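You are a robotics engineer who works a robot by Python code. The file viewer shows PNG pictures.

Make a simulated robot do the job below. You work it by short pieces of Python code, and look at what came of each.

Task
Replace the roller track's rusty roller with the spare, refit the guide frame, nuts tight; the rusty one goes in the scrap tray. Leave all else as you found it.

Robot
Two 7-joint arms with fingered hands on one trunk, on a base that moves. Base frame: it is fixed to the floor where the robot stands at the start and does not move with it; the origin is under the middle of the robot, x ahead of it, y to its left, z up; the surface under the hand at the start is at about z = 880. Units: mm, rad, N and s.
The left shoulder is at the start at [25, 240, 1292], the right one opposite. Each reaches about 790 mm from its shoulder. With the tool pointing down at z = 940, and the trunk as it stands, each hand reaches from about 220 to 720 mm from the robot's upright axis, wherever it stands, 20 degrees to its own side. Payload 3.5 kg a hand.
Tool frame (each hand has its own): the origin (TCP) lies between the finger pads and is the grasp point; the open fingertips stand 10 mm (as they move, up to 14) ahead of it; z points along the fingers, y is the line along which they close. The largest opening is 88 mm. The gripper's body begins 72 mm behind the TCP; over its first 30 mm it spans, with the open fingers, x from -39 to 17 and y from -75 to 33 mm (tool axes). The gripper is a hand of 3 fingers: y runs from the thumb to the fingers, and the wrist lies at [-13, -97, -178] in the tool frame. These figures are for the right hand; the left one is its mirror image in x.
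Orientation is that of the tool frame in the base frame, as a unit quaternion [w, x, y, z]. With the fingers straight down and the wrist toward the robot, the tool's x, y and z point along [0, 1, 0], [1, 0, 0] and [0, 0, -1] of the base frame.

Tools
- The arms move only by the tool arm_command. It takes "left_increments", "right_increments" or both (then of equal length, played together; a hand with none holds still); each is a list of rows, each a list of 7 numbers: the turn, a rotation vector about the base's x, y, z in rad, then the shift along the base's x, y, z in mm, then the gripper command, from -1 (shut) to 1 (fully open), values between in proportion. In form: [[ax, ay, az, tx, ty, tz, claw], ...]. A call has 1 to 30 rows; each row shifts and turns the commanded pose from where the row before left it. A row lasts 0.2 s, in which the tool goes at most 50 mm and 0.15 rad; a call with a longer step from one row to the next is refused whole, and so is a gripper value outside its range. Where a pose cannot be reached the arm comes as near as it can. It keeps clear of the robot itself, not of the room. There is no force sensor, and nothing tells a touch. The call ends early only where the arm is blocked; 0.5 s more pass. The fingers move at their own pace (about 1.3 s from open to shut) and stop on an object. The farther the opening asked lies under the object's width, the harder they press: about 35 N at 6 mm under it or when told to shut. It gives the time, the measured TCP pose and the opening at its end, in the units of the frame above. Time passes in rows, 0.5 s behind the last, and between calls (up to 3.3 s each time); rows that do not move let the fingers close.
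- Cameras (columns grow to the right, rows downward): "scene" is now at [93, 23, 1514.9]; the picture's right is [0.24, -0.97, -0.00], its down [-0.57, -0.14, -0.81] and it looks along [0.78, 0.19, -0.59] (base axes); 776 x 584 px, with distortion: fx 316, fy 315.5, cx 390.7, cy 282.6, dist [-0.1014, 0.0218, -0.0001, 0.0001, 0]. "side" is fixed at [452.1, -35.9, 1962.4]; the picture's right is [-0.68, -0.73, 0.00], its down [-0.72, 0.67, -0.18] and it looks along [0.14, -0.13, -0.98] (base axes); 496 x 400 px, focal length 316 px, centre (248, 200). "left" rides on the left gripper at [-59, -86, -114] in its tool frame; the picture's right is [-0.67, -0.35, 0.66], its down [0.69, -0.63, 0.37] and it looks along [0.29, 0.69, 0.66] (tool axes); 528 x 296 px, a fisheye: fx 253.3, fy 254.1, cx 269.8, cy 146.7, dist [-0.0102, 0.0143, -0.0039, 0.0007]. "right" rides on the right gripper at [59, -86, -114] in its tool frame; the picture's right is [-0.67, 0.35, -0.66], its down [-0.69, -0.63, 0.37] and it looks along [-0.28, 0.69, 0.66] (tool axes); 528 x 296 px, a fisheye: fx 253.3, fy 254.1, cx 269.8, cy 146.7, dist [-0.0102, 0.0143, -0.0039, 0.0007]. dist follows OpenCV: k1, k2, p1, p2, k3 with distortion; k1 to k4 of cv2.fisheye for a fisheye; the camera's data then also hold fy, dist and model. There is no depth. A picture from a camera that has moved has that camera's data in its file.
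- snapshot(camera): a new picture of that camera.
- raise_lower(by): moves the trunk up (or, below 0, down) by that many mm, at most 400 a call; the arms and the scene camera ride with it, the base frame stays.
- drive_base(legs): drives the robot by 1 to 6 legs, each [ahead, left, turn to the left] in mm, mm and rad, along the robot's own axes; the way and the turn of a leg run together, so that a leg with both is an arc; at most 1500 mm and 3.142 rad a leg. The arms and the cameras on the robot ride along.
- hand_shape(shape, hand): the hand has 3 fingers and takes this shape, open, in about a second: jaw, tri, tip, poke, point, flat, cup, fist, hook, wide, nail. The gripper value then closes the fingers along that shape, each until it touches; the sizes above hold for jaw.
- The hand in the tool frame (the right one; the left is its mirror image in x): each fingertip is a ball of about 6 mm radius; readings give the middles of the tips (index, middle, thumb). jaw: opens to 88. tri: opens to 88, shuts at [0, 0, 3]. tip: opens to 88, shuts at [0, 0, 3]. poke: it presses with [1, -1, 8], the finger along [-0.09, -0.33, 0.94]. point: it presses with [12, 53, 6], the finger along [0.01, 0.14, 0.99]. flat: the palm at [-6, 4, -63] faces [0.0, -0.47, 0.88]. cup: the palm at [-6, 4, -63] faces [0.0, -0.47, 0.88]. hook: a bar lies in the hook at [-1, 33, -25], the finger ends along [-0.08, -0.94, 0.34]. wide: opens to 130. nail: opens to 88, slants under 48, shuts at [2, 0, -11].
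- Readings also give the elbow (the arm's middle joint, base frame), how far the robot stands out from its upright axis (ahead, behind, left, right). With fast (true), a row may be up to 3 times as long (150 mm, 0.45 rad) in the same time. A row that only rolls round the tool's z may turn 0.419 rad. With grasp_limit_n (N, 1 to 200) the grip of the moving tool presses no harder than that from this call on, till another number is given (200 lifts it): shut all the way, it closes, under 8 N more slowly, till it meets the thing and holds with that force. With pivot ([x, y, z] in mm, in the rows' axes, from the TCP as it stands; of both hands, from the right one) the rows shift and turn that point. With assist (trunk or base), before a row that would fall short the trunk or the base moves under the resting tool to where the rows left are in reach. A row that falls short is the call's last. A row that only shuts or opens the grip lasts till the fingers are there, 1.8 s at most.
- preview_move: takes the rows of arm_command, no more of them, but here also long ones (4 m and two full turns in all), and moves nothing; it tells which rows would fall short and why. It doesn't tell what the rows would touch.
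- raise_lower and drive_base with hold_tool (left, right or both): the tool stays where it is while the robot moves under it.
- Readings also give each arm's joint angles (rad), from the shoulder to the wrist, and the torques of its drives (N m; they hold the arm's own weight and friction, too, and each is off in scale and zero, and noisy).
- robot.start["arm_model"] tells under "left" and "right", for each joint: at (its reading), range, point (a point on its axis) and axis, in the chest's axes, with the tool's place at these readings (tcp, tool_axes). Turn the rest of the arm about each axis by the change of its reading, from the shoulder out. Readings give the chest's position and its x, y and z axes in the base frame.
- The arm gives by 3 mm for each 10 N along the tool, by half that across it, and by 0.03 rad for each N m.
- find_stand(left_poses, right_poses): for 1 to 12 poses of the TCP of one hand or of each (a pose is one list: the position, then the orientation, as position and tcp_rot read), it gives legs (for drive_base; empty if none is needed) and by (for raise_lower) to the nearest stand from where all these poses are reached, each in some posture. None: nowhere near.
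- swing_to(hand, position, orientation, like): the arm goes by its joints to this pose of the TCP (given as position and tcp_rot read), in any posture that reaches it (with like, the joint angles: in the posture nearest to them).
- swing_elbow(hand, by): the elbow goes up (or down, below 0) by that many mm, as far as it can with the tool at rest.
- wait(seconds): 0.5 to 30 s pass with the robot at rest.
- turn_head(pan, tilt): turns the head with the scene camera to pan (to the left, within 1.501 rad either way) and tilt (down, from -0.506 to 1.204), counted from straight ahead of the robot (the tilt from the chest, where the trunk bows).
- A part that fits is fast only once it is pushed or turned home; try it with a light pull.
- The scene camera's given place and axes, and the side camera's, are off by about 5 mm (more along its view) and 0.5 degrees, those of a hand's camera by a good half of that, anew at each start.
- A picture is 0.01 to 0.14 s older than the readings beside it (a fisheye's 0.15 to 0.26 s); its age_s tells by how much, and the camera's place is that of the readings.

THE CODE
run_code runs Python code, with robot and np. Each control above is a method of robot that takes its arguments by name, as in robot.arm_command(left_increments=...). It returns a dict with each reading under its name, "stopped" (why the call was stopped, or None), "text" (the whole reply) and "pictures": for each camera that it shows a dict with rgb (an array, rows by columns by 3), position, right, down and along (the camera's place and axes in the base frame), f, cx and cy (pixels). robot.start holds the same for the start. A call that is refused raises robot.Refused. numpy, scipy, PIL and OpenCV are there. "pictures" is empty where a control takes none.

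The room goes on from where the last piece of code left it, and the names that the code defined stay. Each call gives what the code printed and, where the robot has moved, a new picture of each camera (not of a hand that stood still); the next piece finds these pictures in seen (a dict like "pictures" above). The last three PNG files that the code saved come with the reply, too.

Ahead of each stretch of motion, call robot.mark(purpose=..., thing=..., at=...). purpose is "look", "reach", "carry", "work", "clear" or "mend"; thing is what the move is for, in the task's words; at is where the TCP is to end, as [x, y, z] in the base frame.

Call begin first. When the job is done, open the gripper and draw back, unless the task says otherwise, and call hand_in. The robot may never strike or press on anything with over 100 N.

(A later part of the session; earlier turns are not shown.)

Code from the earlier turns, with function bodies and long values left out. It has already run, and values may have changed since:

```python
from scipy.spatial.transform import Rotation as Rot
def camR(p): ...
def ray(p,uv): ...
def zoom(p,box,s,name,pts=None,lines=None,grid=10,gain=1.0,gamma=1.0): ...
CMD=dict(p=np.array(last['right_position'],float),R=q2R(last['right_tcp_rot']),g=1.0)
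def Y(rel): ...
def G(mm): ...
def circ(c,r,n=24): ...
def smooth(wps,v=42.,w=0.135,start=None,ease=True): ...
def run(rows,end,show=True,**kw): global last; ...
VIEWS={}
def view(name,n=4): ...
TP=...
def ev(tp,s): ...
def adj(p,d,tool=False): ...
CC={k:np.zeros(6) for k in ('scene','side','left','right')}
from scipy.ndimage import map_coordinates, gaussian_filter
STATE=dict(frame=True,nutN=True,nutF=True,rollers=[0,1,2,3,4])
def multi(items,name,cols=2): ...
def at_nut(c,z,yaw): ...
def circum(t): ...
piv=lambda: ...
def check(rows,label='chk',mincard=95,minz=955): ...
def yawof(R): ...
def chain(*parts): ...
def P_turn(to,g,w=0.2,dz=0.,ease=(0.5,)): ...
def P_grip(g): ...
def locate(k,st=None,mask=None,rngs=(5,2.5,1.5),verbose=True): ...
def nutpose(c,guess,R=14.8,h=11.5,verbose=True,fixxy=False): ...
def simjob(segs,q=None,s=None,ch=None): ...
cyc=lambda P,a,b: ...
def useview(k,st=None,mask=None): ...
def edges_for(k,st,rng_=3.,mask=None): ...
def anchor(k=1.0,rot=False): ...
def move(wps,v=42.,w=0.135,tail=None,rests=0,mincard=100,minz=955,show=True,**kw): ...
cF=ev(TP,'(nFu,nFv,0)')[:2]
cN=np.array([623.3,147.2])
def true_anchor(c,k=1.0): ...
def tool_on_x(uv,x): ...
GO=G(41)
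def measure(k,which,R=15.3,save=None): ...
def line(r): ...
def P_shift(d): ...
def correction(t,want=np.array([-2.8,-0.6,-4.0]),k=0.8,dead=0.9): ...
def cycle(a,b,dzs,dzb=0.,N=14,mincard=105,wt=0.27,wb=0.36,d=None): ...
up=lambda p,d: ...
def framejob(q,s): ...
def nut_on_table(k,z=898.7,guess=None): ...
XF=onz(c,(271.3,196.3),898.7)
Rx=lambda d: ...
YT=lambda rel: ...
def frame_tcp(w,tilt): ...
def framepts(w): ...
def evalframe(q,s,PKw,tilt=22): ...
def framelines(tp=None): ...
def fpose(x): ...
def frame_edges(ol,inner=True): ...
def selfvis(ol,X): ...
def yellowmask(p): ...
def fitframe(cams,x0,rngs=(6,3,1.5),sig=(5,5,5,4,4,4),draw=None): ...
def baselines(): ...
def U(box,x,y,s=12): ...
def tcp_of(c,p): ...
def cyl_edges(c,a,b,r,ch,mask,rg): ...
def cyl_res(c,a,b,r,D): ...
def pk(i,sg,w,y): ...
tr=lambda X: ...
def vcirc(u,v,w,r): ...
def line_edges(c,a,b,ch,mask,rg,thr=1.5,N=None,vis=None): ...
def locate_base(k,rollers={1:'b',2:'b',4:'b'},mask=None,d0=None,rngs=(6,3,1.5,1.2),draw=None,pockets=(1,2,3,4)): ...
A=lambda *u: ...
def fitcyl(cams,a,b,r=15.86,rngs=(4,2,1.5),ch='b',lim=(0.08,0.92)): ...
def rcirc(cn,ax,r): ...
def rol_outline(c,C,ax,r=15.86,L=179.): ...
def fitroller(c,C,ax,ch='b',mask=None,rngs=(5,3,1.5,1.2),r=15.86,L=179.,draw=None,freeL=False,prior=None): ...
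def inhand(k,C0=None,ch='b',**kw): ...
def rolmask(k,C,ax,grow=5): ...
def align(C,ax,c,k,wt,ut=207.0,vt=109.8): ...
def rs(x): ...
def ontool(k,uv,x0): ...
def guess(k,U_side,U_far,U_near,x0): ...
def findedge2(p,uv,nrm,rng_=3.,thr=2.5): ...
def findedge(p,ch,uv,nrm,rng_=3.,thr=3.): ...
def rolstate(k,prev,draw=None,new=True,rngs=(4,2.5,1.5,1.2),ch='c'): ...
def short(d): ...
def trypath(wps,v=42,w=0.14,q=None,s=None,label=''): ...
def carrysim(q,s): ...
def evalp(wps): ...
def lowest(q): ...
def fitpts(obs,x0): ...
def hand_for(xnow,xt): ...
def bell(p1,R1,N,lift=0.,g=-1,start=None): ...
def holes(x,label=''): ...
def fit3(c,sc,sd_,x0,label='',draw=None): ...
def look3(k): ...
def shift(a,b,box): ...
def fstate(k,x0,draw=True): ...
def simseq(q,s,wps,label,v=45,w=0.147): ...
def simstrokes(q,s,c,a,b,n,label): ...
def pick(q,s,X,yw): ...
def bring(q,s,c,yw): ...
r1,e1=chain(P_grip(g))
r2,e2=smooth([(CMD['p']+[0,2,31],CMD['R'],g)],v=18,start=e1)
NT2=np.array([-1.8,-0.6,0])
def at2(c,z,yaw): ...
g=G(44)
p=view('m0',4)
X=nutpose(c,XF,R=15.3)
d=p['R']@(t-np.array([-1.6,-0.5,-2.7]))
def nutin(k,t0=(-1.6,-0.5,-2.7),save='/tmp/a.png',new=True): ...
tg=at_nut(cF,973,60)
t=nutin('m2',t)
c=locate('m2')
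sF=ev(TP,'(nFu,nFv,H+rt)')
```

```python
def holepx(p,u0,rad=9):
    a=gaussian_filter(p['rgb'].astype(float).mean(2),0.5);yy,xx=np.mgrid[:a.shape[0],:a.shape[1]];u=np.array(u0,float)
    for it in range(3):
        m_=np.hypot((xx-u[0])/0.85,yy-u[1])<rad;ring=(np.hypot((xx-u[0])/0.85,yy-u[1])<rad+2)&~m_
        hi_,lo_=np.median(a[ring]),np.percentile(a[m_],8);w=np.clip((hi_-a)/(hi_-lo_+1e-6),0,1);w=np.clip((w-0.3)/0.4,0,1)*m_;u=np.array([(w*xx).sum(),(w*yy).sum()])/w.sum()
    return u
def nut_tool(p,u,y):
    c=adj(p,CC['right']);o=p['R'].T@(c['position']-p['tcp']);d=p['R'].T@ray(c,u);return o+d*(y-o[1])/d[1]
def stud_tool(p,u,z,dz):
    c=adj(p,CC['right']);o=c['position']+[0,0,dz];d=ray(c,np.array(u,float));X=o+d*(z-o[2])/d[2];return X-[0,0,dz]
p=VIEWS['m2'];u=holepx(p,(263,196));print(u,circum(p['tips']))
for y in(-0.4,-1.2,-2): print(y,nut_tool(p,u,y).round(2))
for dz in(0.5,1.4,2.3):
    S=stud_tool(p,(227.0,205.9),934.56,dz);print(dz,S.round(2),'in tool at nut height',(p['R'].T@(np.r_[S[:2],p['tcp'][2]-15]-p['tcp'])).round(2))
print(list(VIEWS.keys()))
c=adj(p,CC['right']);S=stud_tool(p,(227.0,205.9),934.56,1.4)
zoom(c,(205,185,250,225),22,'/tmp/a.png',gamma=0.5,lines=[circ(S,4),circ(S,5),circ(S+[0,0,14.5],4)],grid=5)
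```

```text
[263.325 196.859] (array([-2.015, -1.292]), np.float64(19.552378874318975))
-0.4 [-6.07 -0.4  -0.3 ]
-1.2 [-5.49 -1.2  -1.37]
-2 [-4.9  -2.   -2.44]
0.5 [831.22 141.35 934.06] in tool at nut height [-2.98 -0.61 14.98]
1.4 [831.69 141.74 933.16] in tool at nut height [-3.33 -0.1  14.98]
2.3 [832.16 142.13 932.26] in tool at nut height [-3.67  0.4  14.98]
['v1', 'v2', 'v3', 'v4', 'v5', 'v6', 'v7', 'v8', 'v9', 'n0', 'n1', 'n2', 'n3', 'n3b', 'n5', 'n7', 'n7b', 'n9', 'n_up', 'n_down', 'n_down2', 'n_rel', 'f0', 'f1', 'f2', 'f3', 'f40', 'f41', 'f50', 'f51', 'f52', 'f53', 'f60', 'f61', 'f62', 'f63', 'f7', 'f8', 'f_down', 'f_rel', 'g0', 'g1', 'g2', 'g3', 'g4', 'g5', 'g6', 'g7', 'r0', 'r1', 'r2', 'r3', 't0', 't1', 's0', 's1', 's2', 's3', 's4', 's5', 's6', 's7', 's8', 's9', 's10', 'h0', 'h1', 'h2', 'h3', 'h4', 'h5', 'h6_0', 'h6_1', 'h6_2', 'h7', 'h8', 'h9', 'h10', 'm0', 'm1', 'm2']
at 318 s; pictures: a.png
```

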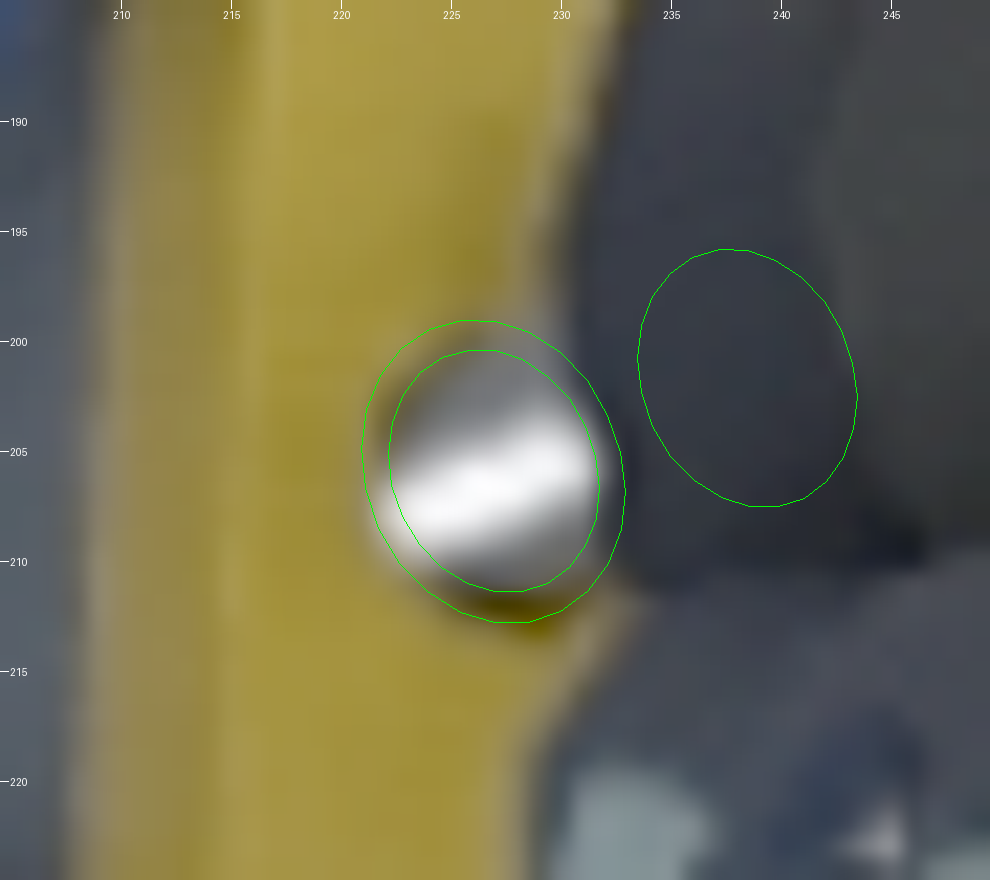

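```python
st_old=dict(frame=True,nutN=False,nutF=False,rollers=[0,1,2,3,4])
items=[]
for k,S0 in [('f1',cF),('f7',cF),('f8',cF),('n3',cN),('n5',cN),('n7',cN),('n9',cN),('m1',None),('m2',None)]:
    p=VIEWS[k];u=holepx(p,(263,195));cc,rad=circum(p['tips']);c=adj(p,CC['right'])
    Xo=nutpose(c,p['tcp']+p['R']@nut_tool(p,u,-1.2),R=15.3);to=p['R'].T@(Xo-p['tcp'])
    msg=''
    if S0 is not None:
        cl=locate(k,verbose=False);o=cl['position'];d=ray(cl,u);t_=((np.array(S0[:2])-o[:2])@d[:2])/(d[:2]@d[:2]);X=o+d*t_
        msg='on axis: tool %s miss %.1f'%((p['R'].T@(X-cl['tcp_t'])).round(1),np.linalg.norm(X[:2]-S0[:2]))
    print(k,'yaw %.0f'%yawof(p['R']),'hole px',u.round(1),'tips centre',cc.round(1),'%.1f'%rad,'outline fit',to.round(1),msg)
    items.append((c,(215,155,295,235),4,dict(gamma=0.42)))
multi(items,'/tmp/a.png',3)
```

```text
f1 yaw -61 hole px [266.7 193.5] tips centre [-1.6 -0.4] 28.9 outline fit [-1.9 -0.5 -4.2] on axis: tool [-2.2 -0.9 -5.1] miss 0.2
f7 yaw 63 hole px [264.5 197.7] tips centre [-5.4 -0.6] 19.3 outline fit [-5.  -1.  -3.3] on axis: tool [-6.5 -0.7 -2. ] miss 2.2
f8 yaw 62 hole px [267.  196.5] tips centre [-3.6  0.1] 19.0 outline fit [-6.  -0.1 -2.4] on axis: tool [-5.6 -2.2 -4.4] miss 2.1
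n3 yaw 25 hole px [261.7 196.2] tips centre [-4.  -0.3] 19.6 outline fit [-2.1 -1.4 -2.4] on axis: tool [-3.8  1.6  0.6] miss 0.3
n5 yaw 24 hole px [261.2 195.3] tips centre [-2.1  0. ] 18.9 outline fit [-3.6 -1.4 -2.4] on axis: tool [-5.   0.1 -0.7] miss 0.3
n7 yaw 25 hole px [260.8 197.1] tips centre [-2.7 -0.5] 19.3 outline fit [-2.4 -2.1 -2.6] on axis: tool [-3.5 -1.1 -1.6] miss 0.4
n9 yaw 25 hole px [261.2 194.3] tips centre [-2.3 -0.6] 19.5 outline fit [-1.3  0.2 -2.8] on axis: tool [-2.3  1.1 -1.8] miss 0.3
m1 yaw 10 hole px [263.  194.9] tips centre [-1.6 -1.3] 19.4 outline fit [-2.8 -0.5 -1.5] 
m2 yaw 60 hole px [263.3 196.9] tips centre [-2.  -1.3] 19.6 outline fit [-4.4 -0.5 -1.2]
at 318 s; pictures: t.png, a.png
```

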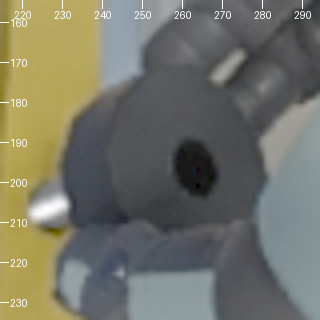

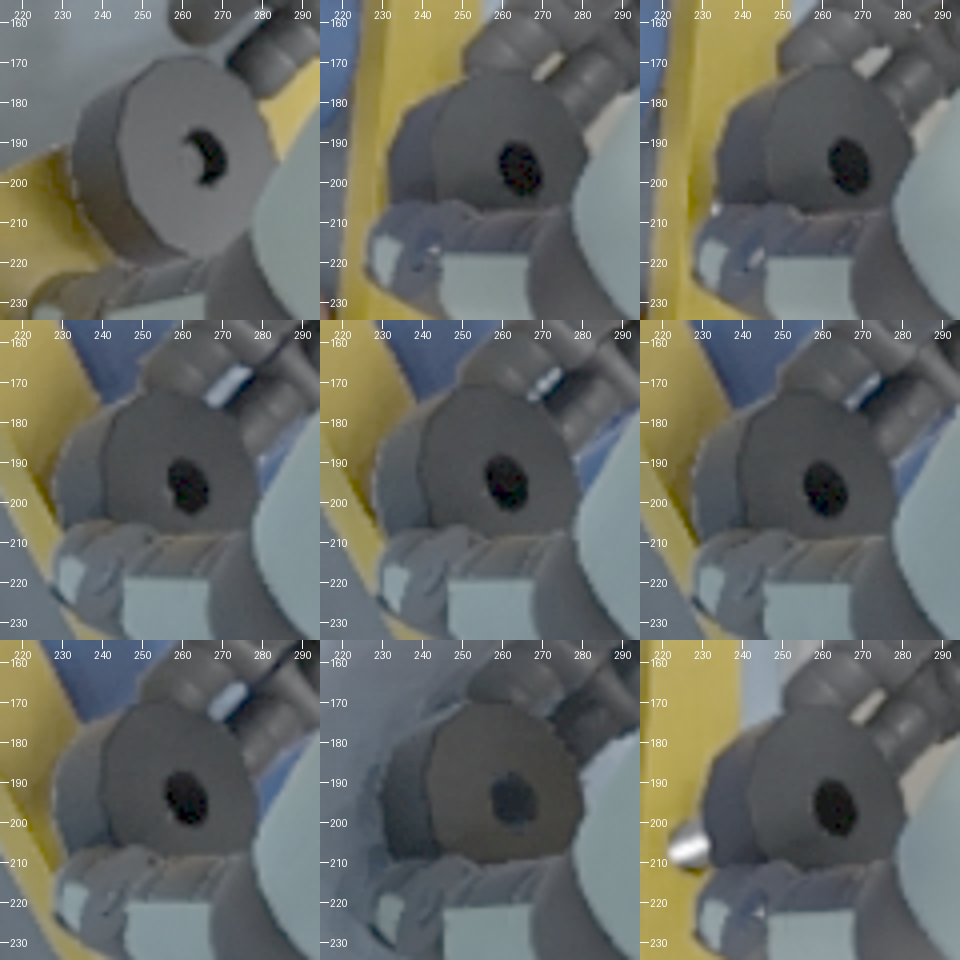

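```python
p=VIEWS['m2'];SF=stud_tool(p,(227.0,205.9),934.56,1.4)[:2]
def nutoff(k,S,y=-1.6,u0=(263,196)):
    p=VIEWS[k];u=holepx(p,u0);t=nut_tool(p,u,y);X=p['tcp']+p['R']@(t+[0,0,12]);print(k,'hole px',u.round(1),'tool',t.round(1),'nut top z %.1f'%(p['tcp']+p['R']@t)[2],'stud-nut',(S-X[:2]).round(2),'tips',p['tips'].tolist());return np.r_[S-X[:2],0]
d=nutoff('m2',SF)
move([(CMD['p']+d+[0,0,-2],None,-1)],v=2)
last=robot.wait(seconds=0.5)
p=view('m3',5);d=nutoff('m3',SF);c=adj(p,CC['right']);S=np.r_[SF,934.56-1.4]
zoom(c,(205,165,295,235),12,'/tmp/a.png',gamma=0.5,lines=[circ(S,4),circ(S,5),circ(S+[0,0,14.5],4)],grid=5)
```

```text
m2 hole px [263.3 196.9] tool [-5.2 -1.6 -1.9] nut top z 972.2 stud-nut [-1.42  1.96] tips [[5.4, 16.8, 2.1], [-9.9, 16.6, 4.6], [-0.7, -20.8, 2.6]]
chk card 150 elbow zmin 1147 elbow0 [ 580. -118. 1148.] elbow1 [ 580. -118. 1148.] limit margin j1 0.76
t 318.7 stopped None pos [828.7, 144.3, 969.2] gap 23.9
 yaw(rel) 59.94 z axis [-0.006  0.003 -1.   ] elbow [574.3, -117.7, 1147.8]
 q [-0.387, 0.97, 0.812, 1.127, 1.717, -1.307, -0.332] tau [-0.76, 14.29, 5.18, 2.24, 0.25, 0.37, 0.01]
 tips [[5.4, 16.8, 2.1], [-9.9, 16.6, 4.6], [-0.7, -20.8, 2.6]] base [76.6, -73.0, 1.604] chest [80.5, -94.3, 1289.9]
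 cmd [826.99  145.088 971.   ] err [ 1.71  -0.788 -1.8  ] [ 0.161  0.325 -0.058]
m3 hole px [263.6 196.8] tool [-5.7 -1.6 -1.1] nut top z 970.4 stud-nut [-2.07  0.49] tips [[5.4, 16.8, 2.1], [-9.9, 16.6, 4.6], [-0.7, -20.8, 2.6]]
at 319 s; pictures: scene, side, a.png
```

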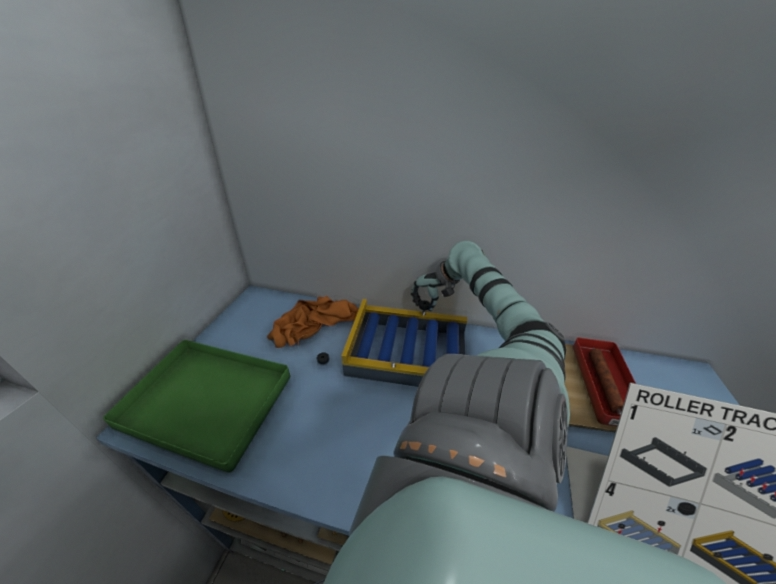

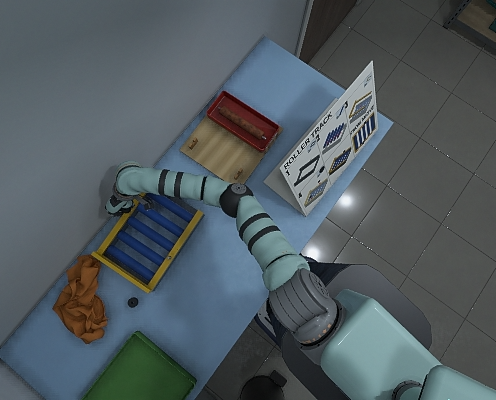

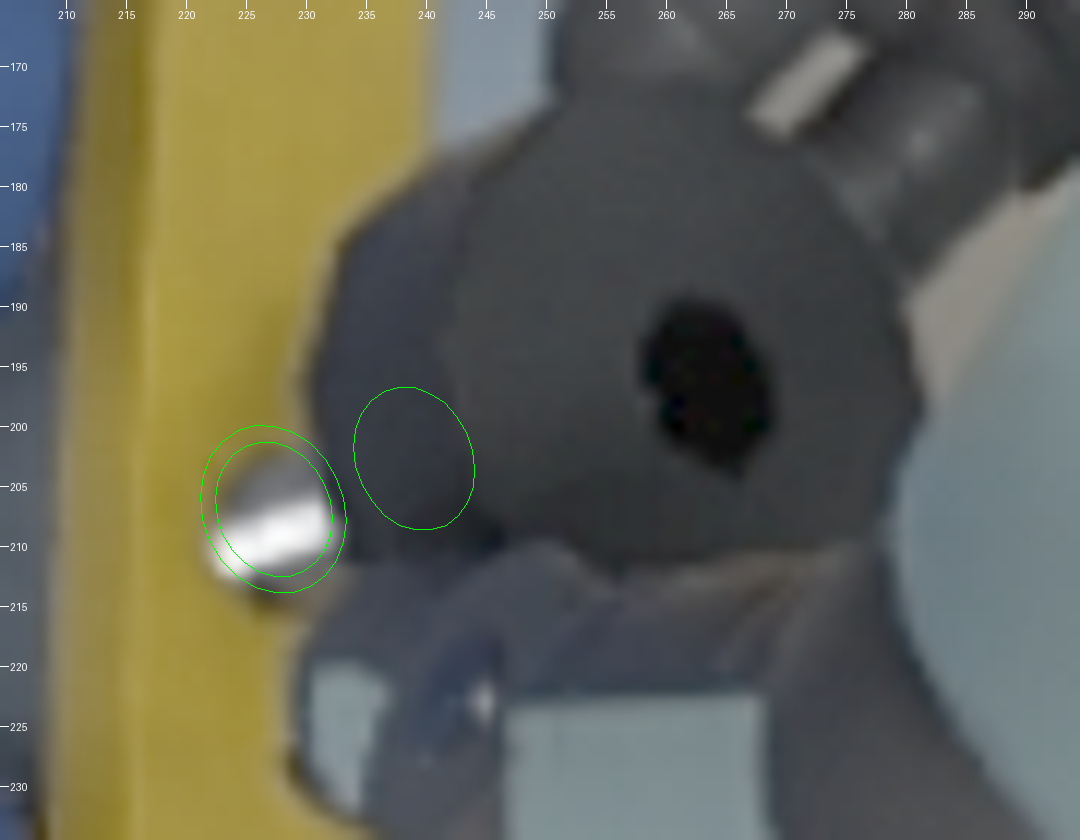

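```python
Ts=[(v['R'].T@(v['position']-v['tcp']),camR(v)@v['R']) for v in VIEWS.values() if v.get('model')=='fisheye' and 'R' in v]
CP=np.median([t[0] for t in Ts],0);CRm=Rot.from_matrix([t[1] for t in Ts]).mean().as_matrix();print(CP,np.std([t[0] for t in Ts],0))
def fixcam(p):
    c=dict(p);c['position']=p['tcp']+p['R']@CP;c['right'],c['down'],c['along']=CRm@p['R'].T;return adj(c,CC['right'])
def nut_tool(p,u,y):
    c=fixcam(p);o=p['R'].T@(c['position']-p['tcp']);d=p['R'].T@ray(c,np.array(u,float));return o+d*(y-o[1])/d[1]
def stud_w(p,u,z,dz):
    c=fixcam(p);o=c['position']+[0,0,dz];d=ray(c,np.array(u,float));X=o+d*(z-o[2])/d[2];return X-[0,0,dz]
for k,u in(('m2',(227.0,205.9)),('m3',(227.2,208.0))):
    S=stud_w(VIEWS[k],u,934.56,1.4);print(k,S.round(2));nutoff(k,S[:2])
print(shift(VIEWS['m2'],VIEWS['m3'],(150,120,226,260)),shift(VIEWS['m2'],VIEWS['m3'],(216,198,230,216)))
```

```text
[  58.682  -85.575 -114.678] [1.064 0.804 0.884]
m2 [830.6  142.37 933.16]
m2 hole px [263.3 196.9] tool [-3.7 -1.6 -2.2] nut top z 972.5 stud-nut [-1.1  2.2] tips [[5.4, 16.8, 2.1], [-9.9, 16.6, 4.6], [-0.7, -20.8, 2.6]]
m3 [830.83 142.14 933.16]
m3 hole px [263.6 196.8] tool [-3.8 -1.6 -2.4] nut top z 971.7 stud-nut [-1.13  0.38] tips [[5.4, 16.8, 2.1], [-9.9, 16.6, 4.6], [-0.7, -20.8, 2.6]]
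Traceback (most recent call last):
  File "code146", line 11, in <module>
    print(shift(VIEWS['m2'],VIEWS['m3'],(150,120,226,260)),shift(VIEWS['m2'],VIEWS['m3'],(216,198,230,216)))
                                                           ~~~~~^^^^^^^^^^^^^^^^^^^^^^^^^^^^^^^^^^^^^^^^^^^
  File "code133", line 9, in shift
    W=np.eye(2,3,dtype=np.float32);cc,W=cv2.findTransformECC(A,B,W,cv2.MOTION_TRANSLATION,(3,100,1e-6),None,3);return W[:,2].round(2),round(cc,3)
                                        ~~~~~~~~~~~~~~~~~~~~^^^^^^^^^^^^^^^^^^^^^^^^^^^^^^^^^^^^^^^^^^^^^^^^^^
cv2.error: OpenCV(4.12.0) /io/opencv/modules/video/src/ecc.cpp:589: error: (-7:Iterations do not converge) The algorithm stopped before its convergence. The correlation is going to be minimized. Images may be uncorrelated or non-overlapped in function 'findTransformECC'
at 319 s; pictures: none, as the robot has not moved
```

```python
SF=np.array([830.7,142.2]);d=nutoff('m3',SF)
rows=[[0,0,0,float(d[0])*1.2,float(d[1]),-2.5,-1],[0,0,0,0,0,-2.5,-1],[0,0,0,0,0,-2,-1],[0,0,0,0,0,-2,-1],[0,0,0,0,0,-2,-1]]
run(rows,dict(p=CMD['p']+np.sum([r[3:6] for r in rows],0),R=CMD['R'],g=-1))
p=view('m4',5);d=nutoff('m4',SF)
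multi([(VIEWS[k],(205,155,295,235),7,dict(gamma=0.45)) for k in('m3','m4')],'/tmp/a.png')
```

```text
m3 hole px [263.6 196.8] tool [-3.8 -1.6 -2.4] nut top z 971.7 stud-nut [-1.25  0.44] tips [[5.4, 16.8, 2.1], [-9.9, 16.6, 4.6], [-0.7, -20.8, 2.6]]
t 320.7 stopped None pos [827.0, 144.5, 958.1] gap 23.5
 yaw(rel) 60.07 z axis [-0.004  0.003 -1.   ] elbow [574.7, -112.6, 1145.3]
 q [-0.377, 0.955, 0.801, 1.121, 1.703, -1.288, -0.351] tau [-1.07, 12.74, 4.7, 2.61, 0.41, 0.19, 0.05]
 tips [[5.4, 16.8, 2.1], [-9.9, 16.6, 4.6], [0.5, -21.1, 2.8]] base [76.6, -73.0, 1.604] chest [80.7, -94.3, 1289.9]
 cmd [825.485 145.528 960.   ] err [ 1.515 -1.028 -1.9  ] [0.145 0.211 0.072]
m4 hole px [263.6 196.4] tool [-3.5 -1.6 -2.7] nut top z 960.8 stud-nut [0.84 0.15] tips [[5.4, 16.8, 2.1], [-9.9, 16.6, 4.6], [0.5, -21.1, 2.8]]
at 321 s; pictures: scene, right, side, t.png, a.png
```

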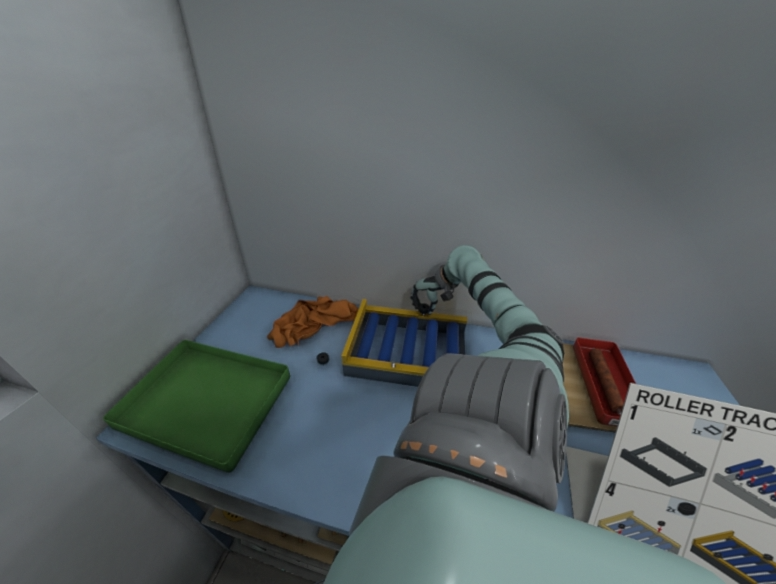

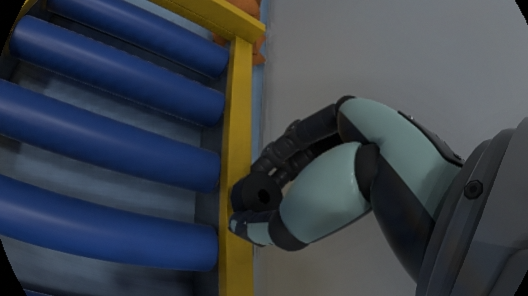

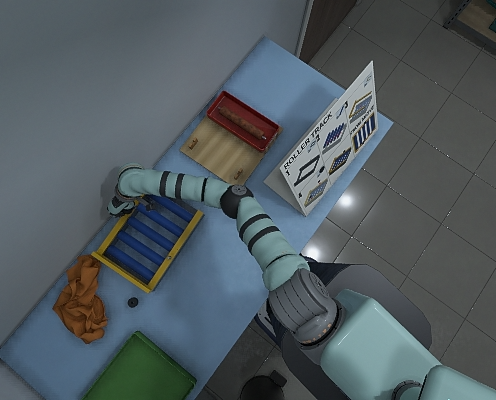

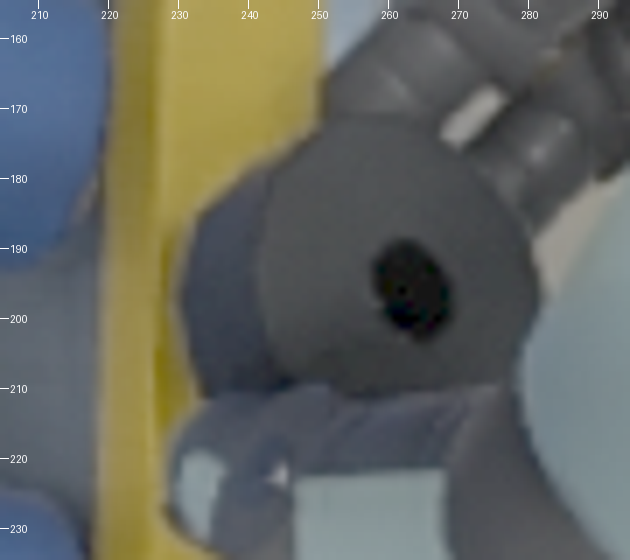

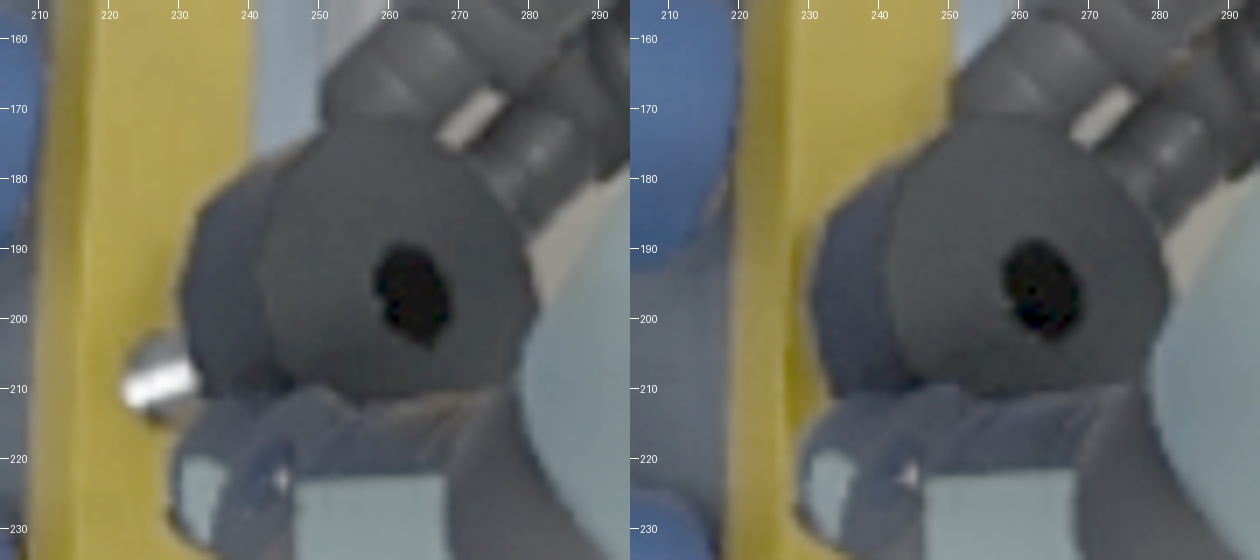

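```python
rows=[[0,0,0,0.5,0,-2.5,-1],[0,0,0,0,0,-2.2,-1],[0,0,0,0,0,-1.5,-1]]
run(rows,dict(p=CMD['p']+np.sum([r[3:6] for r in rows],0),R=CMD['R'],g=-1))
p=view('m5',4);d=nutoff('m5',SF)
NT=np.array([-3.0,-1.0,0.])
robot.mark(purpose='work',thing='nut on the far stud',at=[float(x) for x in at_nut(SF,949,-62)])
rows,end=chain(P_turn(-62,-1,0.24,dz=-0.4));check(rows);r=run(rows,end,pivot=piv(),grasp_limit_n=12)
p=view('m6',4);d=nutoff('m6',SF)
multi([(VIEWS[k],(205,155,295,235),7,dict(gamma=0.45)) for k in('m5','m6')],'/tmp/a.png')
```

```text
t 321.7 stopped None pos [827.9, 144.7, 953.9] gap 24.2
 yaw(rel) 60.07 z axis [-0.004  0.003 -1.   ] elbow [575.2, -112.8, 1139.0]
 q [-0.365, 0.951, 0.796, 1.101, 1.7, -1.281, -0.37] tau [-0.67, 11.68, 3.34, 1.71, 0.32, -0.22, 0.01]
 tips [[4.5, 15.7, 2.8], [-9.9, 16.6, 4.6], [0.1, -20.3, 1.5]] base [76.6, -73.0, 1.604] chest [80.1, -93.9, 1291.1]
 cmd [825.985 145.528 953.8  ] err [ 1.915 -0.828  0.1  ] [0.145 0.211 0.072]
m5 hole px [265.  196.8] tool [-4.1 -1.6 -3.3] nut top z 957.2 stud-nut [-0.68  0.12] tips [[4.5, 15.7, 2.8], [-9.9, 16.6, 4.6], [0.1, -20.3, 1.5]]
chk card 129 elbow zmin 1090 elbow0 [ 573. -122. 1141.] elbow1 [ 542.   15. 1095.] limit margin j6 0.65
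t 324.1 stopped None pos [832.3, 143.9, 951.4] gap 22.6
 yaw(rel) -61.85 z axis [ 0.006  0.    -1.   ] elbow [537.6, 24.0, 1093.9]
 q [0.182, 0.761, 0.826, 1.115, 0.466, -2.162, 2.173] tau [5.17, 10.64, 1.64, 2.98, 0.41, 0.02, -0.07]
 tips [[5.8, 16.7, 3.5], [-10.6, 17.9, 3.9], [0.7, -19.4, 2.0]] base [76.6, -73.1, 1.604] chest [79.5, -93.8, 1289.9]
 cmd [831.495 145.033 953.4  ] err [ 0.805 -1.133 -2.   ] [ 0.017 -0.362  0.154]
m6 hole px [264.8 194.8] tool [-2.7 -1.6 -4.6] nut top z 956.0 stud-nut [ 1.43 -1.06] tips [[5.8, 16.7, 3.5], [-10.6, 17.9, 3.9], [0.7, -19.4, 2.0]]
at 324 s; pictures: scene, right, side, t.png, a.png
```

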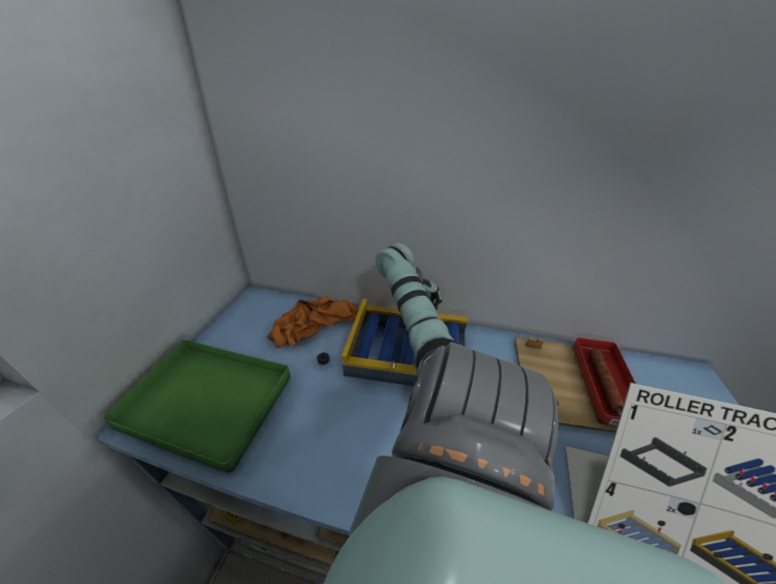

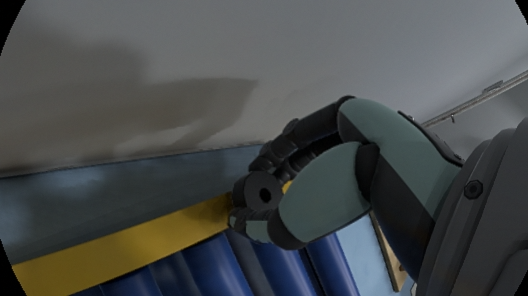

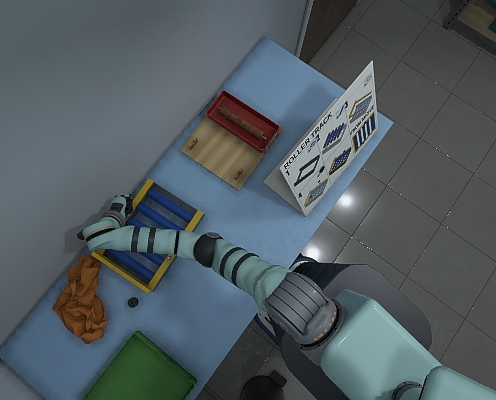

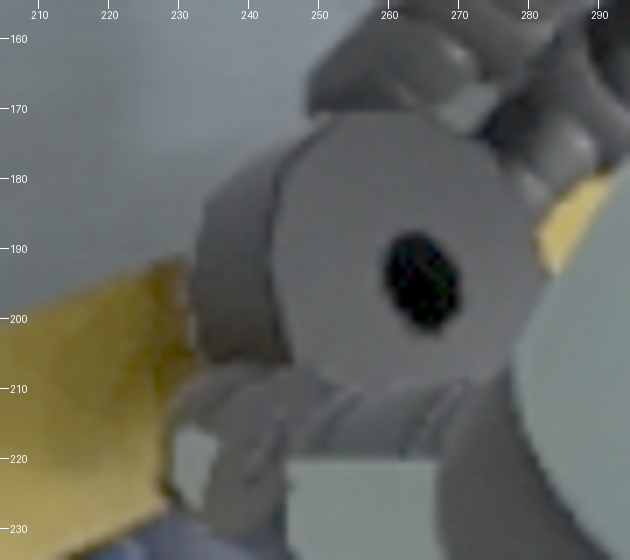

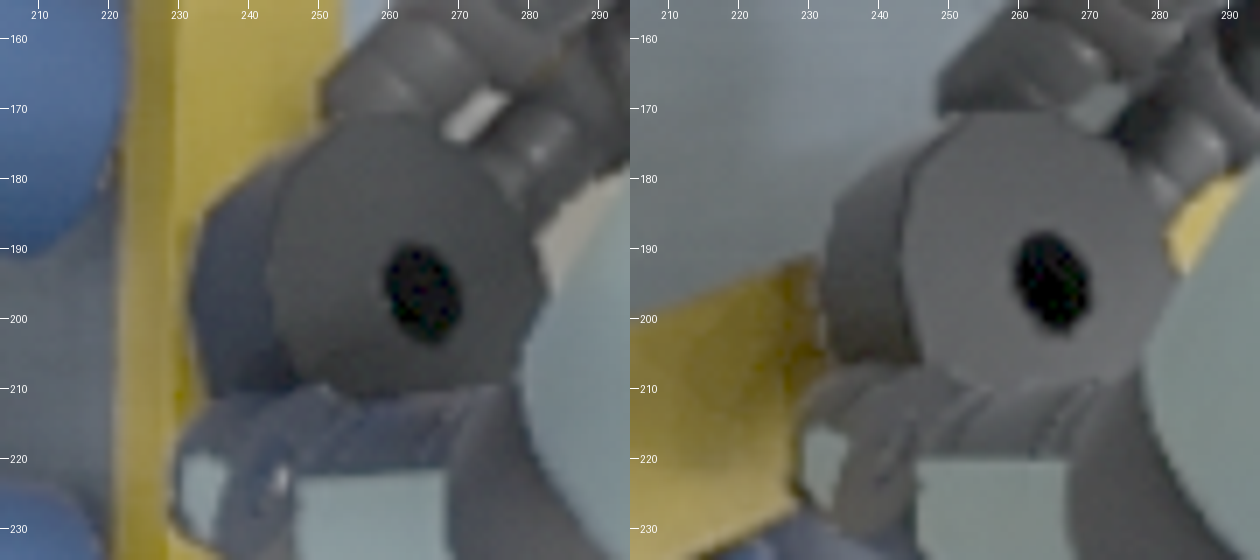

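```python
def rise(k,which,S=None,new=False):
    """nut top above its seated height: the bore's ray cut with the stud's axis, camera placed by the track"""
    p=view(k,4) if new else VIEWS[k];cl=locate(k,verbose=False);s=ev(TP,f'({which}u,{which}v,nz)');u=holepx(p,(264,195))
    o=cl['position'];d=ray(cl,u);t_=((s[:2]-o[:2])@d[:2])/(d[:2]@d[:2]);X=o+d*t_
    X2=nutpose(cl,np.r_[s[:2],X[2]],R=15.3,fixxy=True)
    return X[2]-s[2],X2[2]-s[2],(p['R'].T@(X-cl['tcp_t'])).round(1)
for k in ['f1','f2','f3','f41','f53','f63','m6']: print(k,rise(k,'nF'))
TURN={'nF':122.}
def cw(which,a,b,k,dzb=0.,N=14,mincard=110,wt=0.27,wb=0.36,d=None,dzs=None):
    dzs=-1.25*(a-b)/360 if dzs is None else dzs
    parts=[P_grip(GO)]+([P_shift(d)] if d is not None else [])+[P_turn(a,GO,wb,dz=dzb),P_grip(-1),P_turn(b,-1,wt,dz=dzs)]
    rows,end=chain(*parts);check(rows,mincard=mincard,label='  chk');r=run(rows,end,show=False,pivot=piv(),grasp_limit_n=N);TURN[which]+=a-b
    print(k,'turned',TURN[which],line(r),r['right_fingertips'],r['right_joint angles']);o=rise(k,which,new=True);print('    rise %.2f %.2f'%o[:2],'nut in tool',o[2]);return o
o=cw('nF',62,-62,'m7',dzb=0.8)
o=cw('nF',62,-62,'m8')
multi([(VIEWS[k],(205,155,295,235),7,dict(gamma=0.45)) for k in('m7','m8')],'/tmp/a.png')
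```

```text
f1 (np.float64(0.38763160656412765), np.float64(-0.32504475393125176), array([-2.2, -0.9, -5.1]))
f2 (np.float64(0.706921119423555), np.float64(-0.130296277178104), array([-4.8, -0.8, -0.7]))
f3 (np.float64(1.2804372689580532), np.float64(0.825067151460189), array([-0.8,  1.7, -4.5]))
f41 (np.float64(0.7581691494153802), np.float64(0.929769778404193), array([-2.1,  1.6, -4. ]))
f53 (np.float64(2.4886963613730586), np.float64(2.6139421643691776), array([-2.3,  0.8, -4.6]))
f63 (np.float64(5.208598542578898), np.float64(5.513449392365374), array([-3.9, -0.6, -5.6]))
m6 (np.float64(7.242610580572546), np.float64(7.245357100641172), array([-1.4, -0.1, -5.7]))
  chk card 128 elbow zmin 1085 elbow0 [ 538.   24. 1092.] elbow1 [ 554.    5. 1105.] limit margin j1 0.66
m7 turned 246.0 t 330 err [ 3.4 -1.5 -2. ] yaw -62.2 gap 24.1 elbow [ 545.   19. 1099.] tau567 [-0.11, -0.64, -0.12] [[5.8, 15.9, 3.1], [-9.1, 18.8, 3.0], [0.7, -19.4, 2.0]] [0.148, 0.794, 0.763, 1.114, 0.557, -2.187, 2.241]
    rise 4.90 5.24 nut in tool [-3.5 -2.4 -5.7]
  chk card 126 elbow zmin 1091 elbow0 [ 546.   17. 1096.] elbow1 [ 564.   -4. 1114.] limit margin j1 0.61
m8 turned 370.0 t 337 err [ 2.1 -1.  -1.5] yaw -62.1 gap 24.5 elbow [ 553.    6. 1104.] tau567 [0.01, -0.9, -0.23] [[5.5, 16.6, 3.3], [-9.1, 18.8, 3.0], [1.5, -18.9, 1.5]] [0.11, 0.836, 0.691, 1.11, 0.672, -2.204, 2.311]
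    rise 4.18 4.48 nut in tool [-3.2 -2.3 -6. ]
at 337 s; pictures: scene, side, t.png, a.png
```

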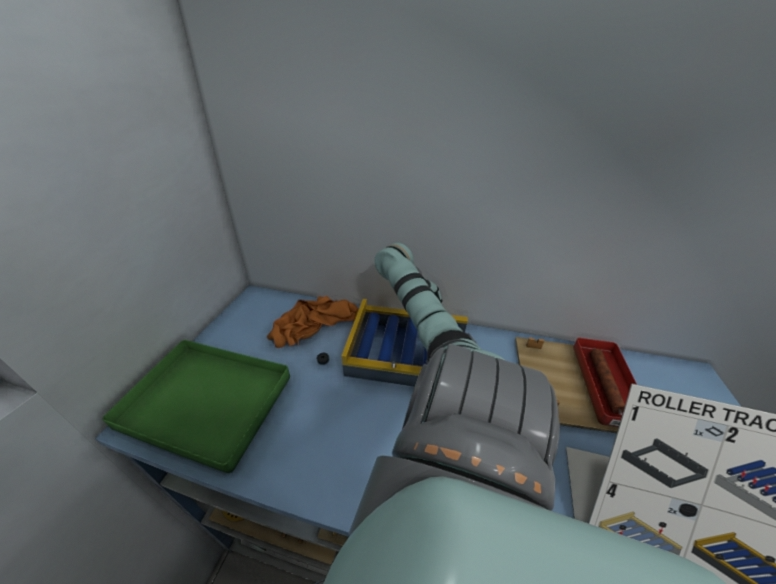

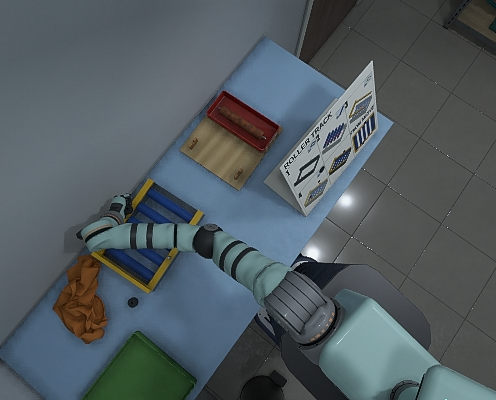

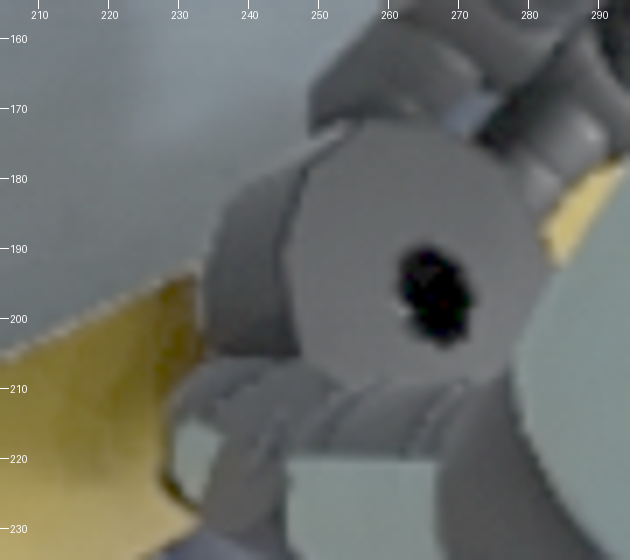

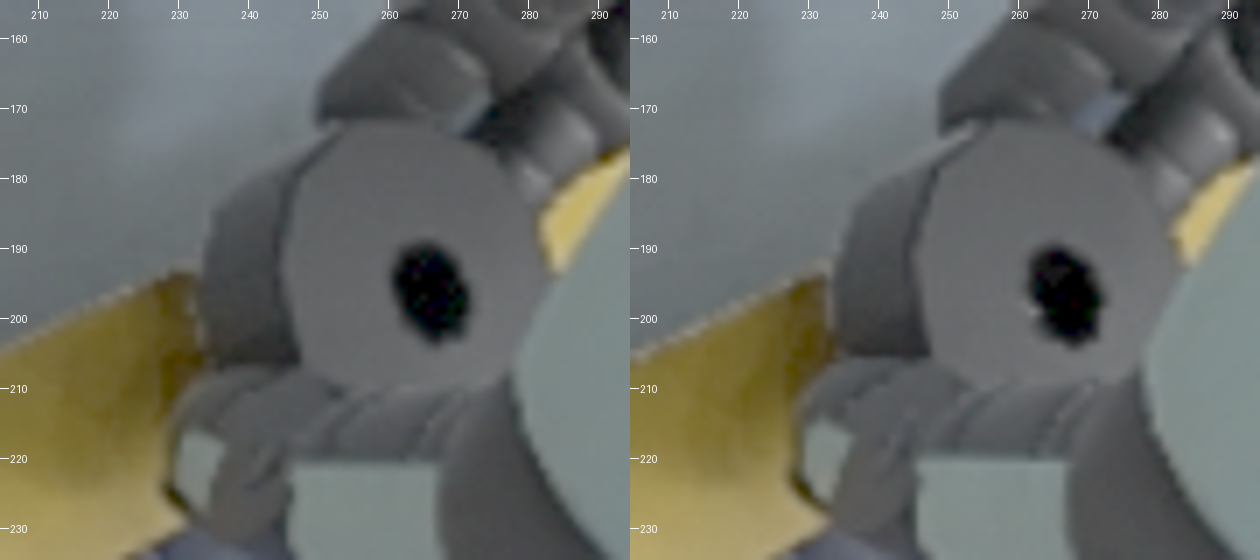

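```python
_view=view
def view(name,n=4):
    p=_view(name,n);p['position']=p['tcp']+p['R']@CP;p['right'],p['down'],p['along']=CRm@p['R'].T;return p
ks=[]
for i,k in enumerate(['m9','m10','m11','m12']):
    o=cw('nF',62,-62,k,dzb=1.3 if i==0 else 0.);ks.append(k)
    if last['stopped'] or abs(o[2][0]+3)>3.5 or abs(o[2][1])>4: break
multi([(VIEWS[k],(215,160,295,230),6,dict(gamma=0.45)) for k in ks],'/tmp/a.png')
```

```text
chk card 128 elbow zmin 1100 elbow0 [ 556.    7. 1103.] elbow1 [ 577.  -14. 1127.] limit margin j7 0.54
m9 turned 494.0 t 344 err [ 3.1 -0.7  0.1] yaw -62.1 gap 24.8 elbow [ 558.   -0. 1115.] tau567 [0.01, -0.91, -0.14] [[6.2, 15.1, 3.0], [-9.1, 17.5, 2.9], [0.7, -19.0, 2.4]] [0.068, 0.885, 0.613, 1.107, 0.784, -2.206, 2.375]
    rise 4.02 4.28 nut in tool [-4.1 -1.7 -2.3]
  chk card 127 elbow zmin 1113 elbow0 [ 564.   -3. 1114.] elbow1 [ 585.  -22. 1144.] limit margin j7 0.48
m10 turned 618.0 t 351 err [ 2.4 -0.1 -0.1] yaw -62.2 gap 24.1 elbow [ 569.  -12. 1126.] tau567 [0.12, -0.72, -0.23] [[5.1, 15.2, 3.7], [-9.1, 17.5, 2.9], [1.8, -18.7, 1.6]] [0.028, 0.944, 0.518, 1.101, 0.902, -2.196, 2.445]
    rise 3.68 3.84 nut in tool [-4.6 -1.9 -2.4]
  chk card 132 elbow zmin 1125 elbow0 [ 572.  -10. 1126.] elbow1 [ 595.  -25. 1162.] limit margin j7 0.43
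m11 turned 742.0 t 357 err [2.9 0.1 0.8] yaw -62.1 gap 23.0 elbow [ 584.  -24. 1147.] tau567 [0.1, -0.93, -0.2] [[5.1, 15.2, 3.7], [-9.0, 17.4, 4.8], [0.9, -18.5, 1.9]] [-0.026, 1.038, 0.387, 1.107, 1.07, -2.168, 2.531]
    rise 3.75 3.68 nut in tool [-5.2 -1.6 -1.7]
  chk card 137 elbow zmin 1141 elbow0 [ 586.  -21. 1142.] elbow1 [ 606.  -29. 1184.] limit margin j7 0.38
m12 turned 866.0 t 363 err [ 2.2 -0.   1.3] yaw -62.4 gap 24.1 elbow [ 594.  -26. 1163.] tau567 [0.16, -0.77, -0.15] [[5.1, 15.9, 3.3], [-9.9, 18.5, 2.6], [0.9, -18.5, 1.9]] [-0.061, 1.119, 0.269, 1.101, 1.192, -2.115, 2.588]
    rise 3.21 3.45 nut in tool [-4.1 -1.7 -1.4]
at 363 s; pictures: scene, side, t.png, a.png
```

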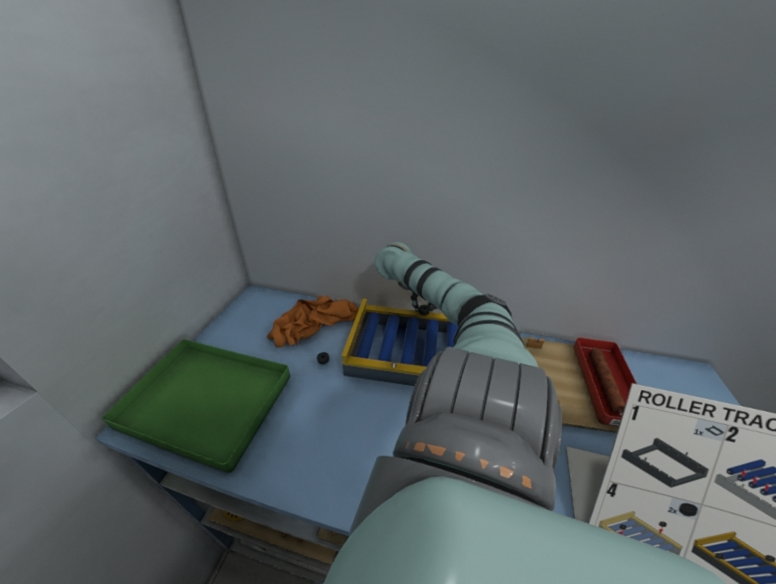

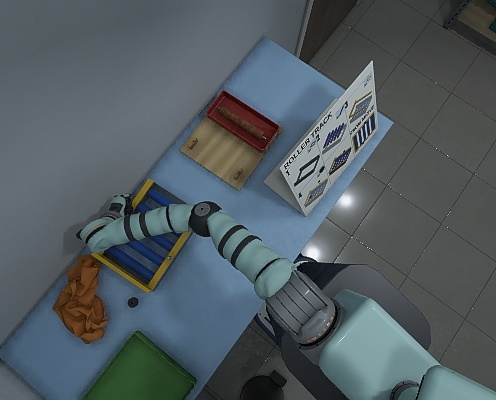

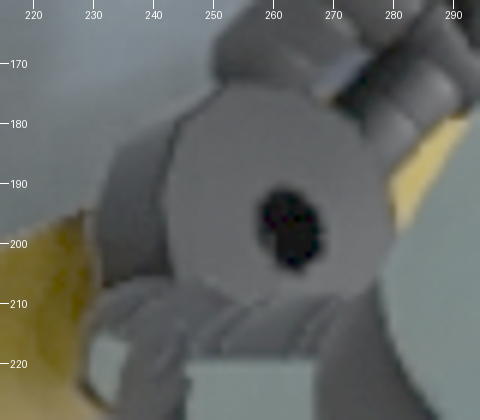

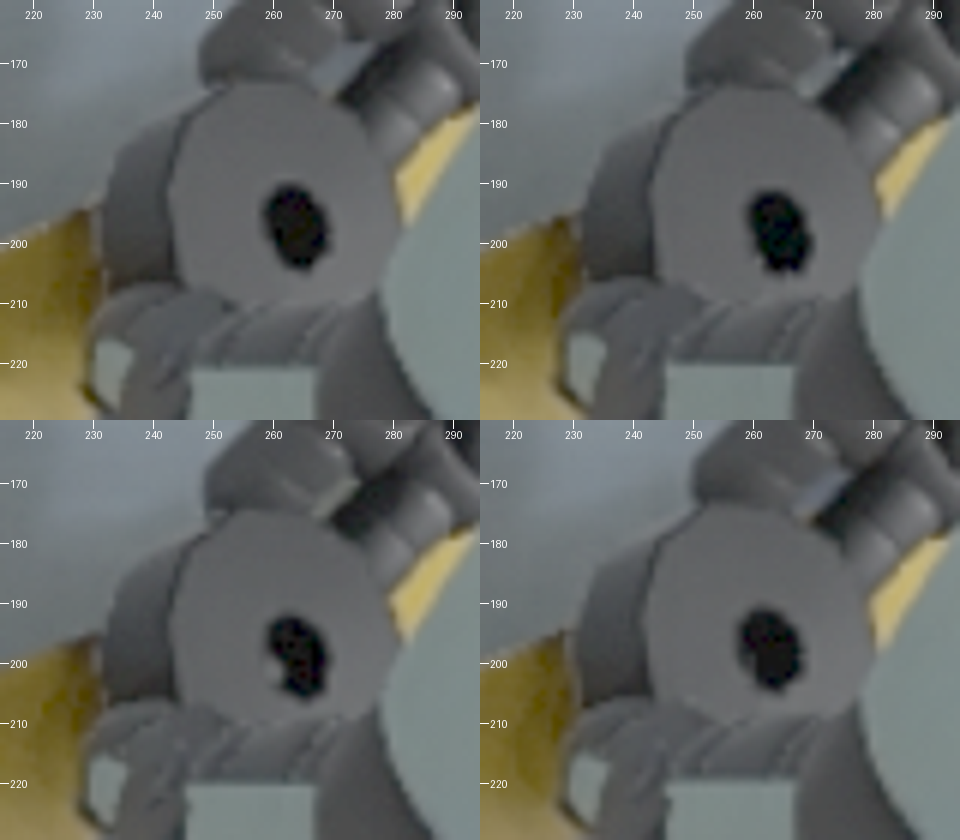

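```python
ks=[]
for i,k in enumerate(['m13','m14','m15','m16']):
    o=cw('nF',62,-62,k,dzb=-1.3 if i==0 else 0.,d=[1.3,0.3,0] if i==0 else None);ks.append(k)
    if last['stopped'] or abs(o[2][0]+3)>3.5 or abs(o[2][1])>4: break
multi([(VIEWS[k],(215,160,295,230),6,dict(gamma=0.45)) for k in ks],'/tmp/a.png')
```

```text
chk card 148 elbow zmin 1161 elbow0 [ 595.  -26. 1161.] elbow1 [ 610.  -26. 1201.] limit margin j7 0.36
m13 turned 990.0 t 370 err [ 1.1 -1.3  1.1] yaw -62.1 gap 23.9 elbow [ 598.  -25. 1181.] tau567 [0.3, 0.14, -0.07] [[5.1, 15.9, 3.3], [-9.9, 17.0, 1.9], [-0.2, -20.5, 1.4]] [-0.068, 1.187, 0.152, 1.08, 1.278, -2.046, 2.601]
    rise 2.57 2.23 nut in tool [-4.4 -2.1 -2.6]
  chk card 154 elbow zmin 1178 elbow0 [ 601.  -27. 1179.] elbow1 [ 613.  -25. 1215.] limit margin j1 0.35
m14 turned 1114.0 t 376 err [ 1.5 -1.1  0.8] yaw -62.2 gap 22.9 elbow [ 603.  -29. 1199.] tau567 [0.3, -0.48, -0.09] [[4.7, 15.4, 2.9], [-10.0, 16.9, 2.1], [1.8, -19.5, 2.4]] [-0.08, 1.255, 0.042, 1.084, 1.363, -1.983, 2.628]
    rise 2.84 2.55 nut in tool [-4.8 -2.4 -2.6]
  chk card 160 elbow zmin 1193 elbow0 [ 608.  -27. 1193.] elbow1 [ 616.  -21. 1226.] limit margin j1 0.30
m15 turned 1238.0 t 383 err [ 1.8 -1.4  1.9] yaw -62.2 gap 23.2 elbow [ 611.  -27. 1216.] tau567 [-0.02, 0.13, 0.04] [[4.4, 14.7, 3.0], [-10.2, 16.0, 2.9], [-0.2, -21.1, 1.8]] [-0.087, 1.333, -0.086, 1.091, 1.449, -1.894, 2.648]
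    rise -7.11 -3.94 nut in tool [-22.   21.2  31.3]
at 383 s; pictures: scene, side, t.png, a.png
```

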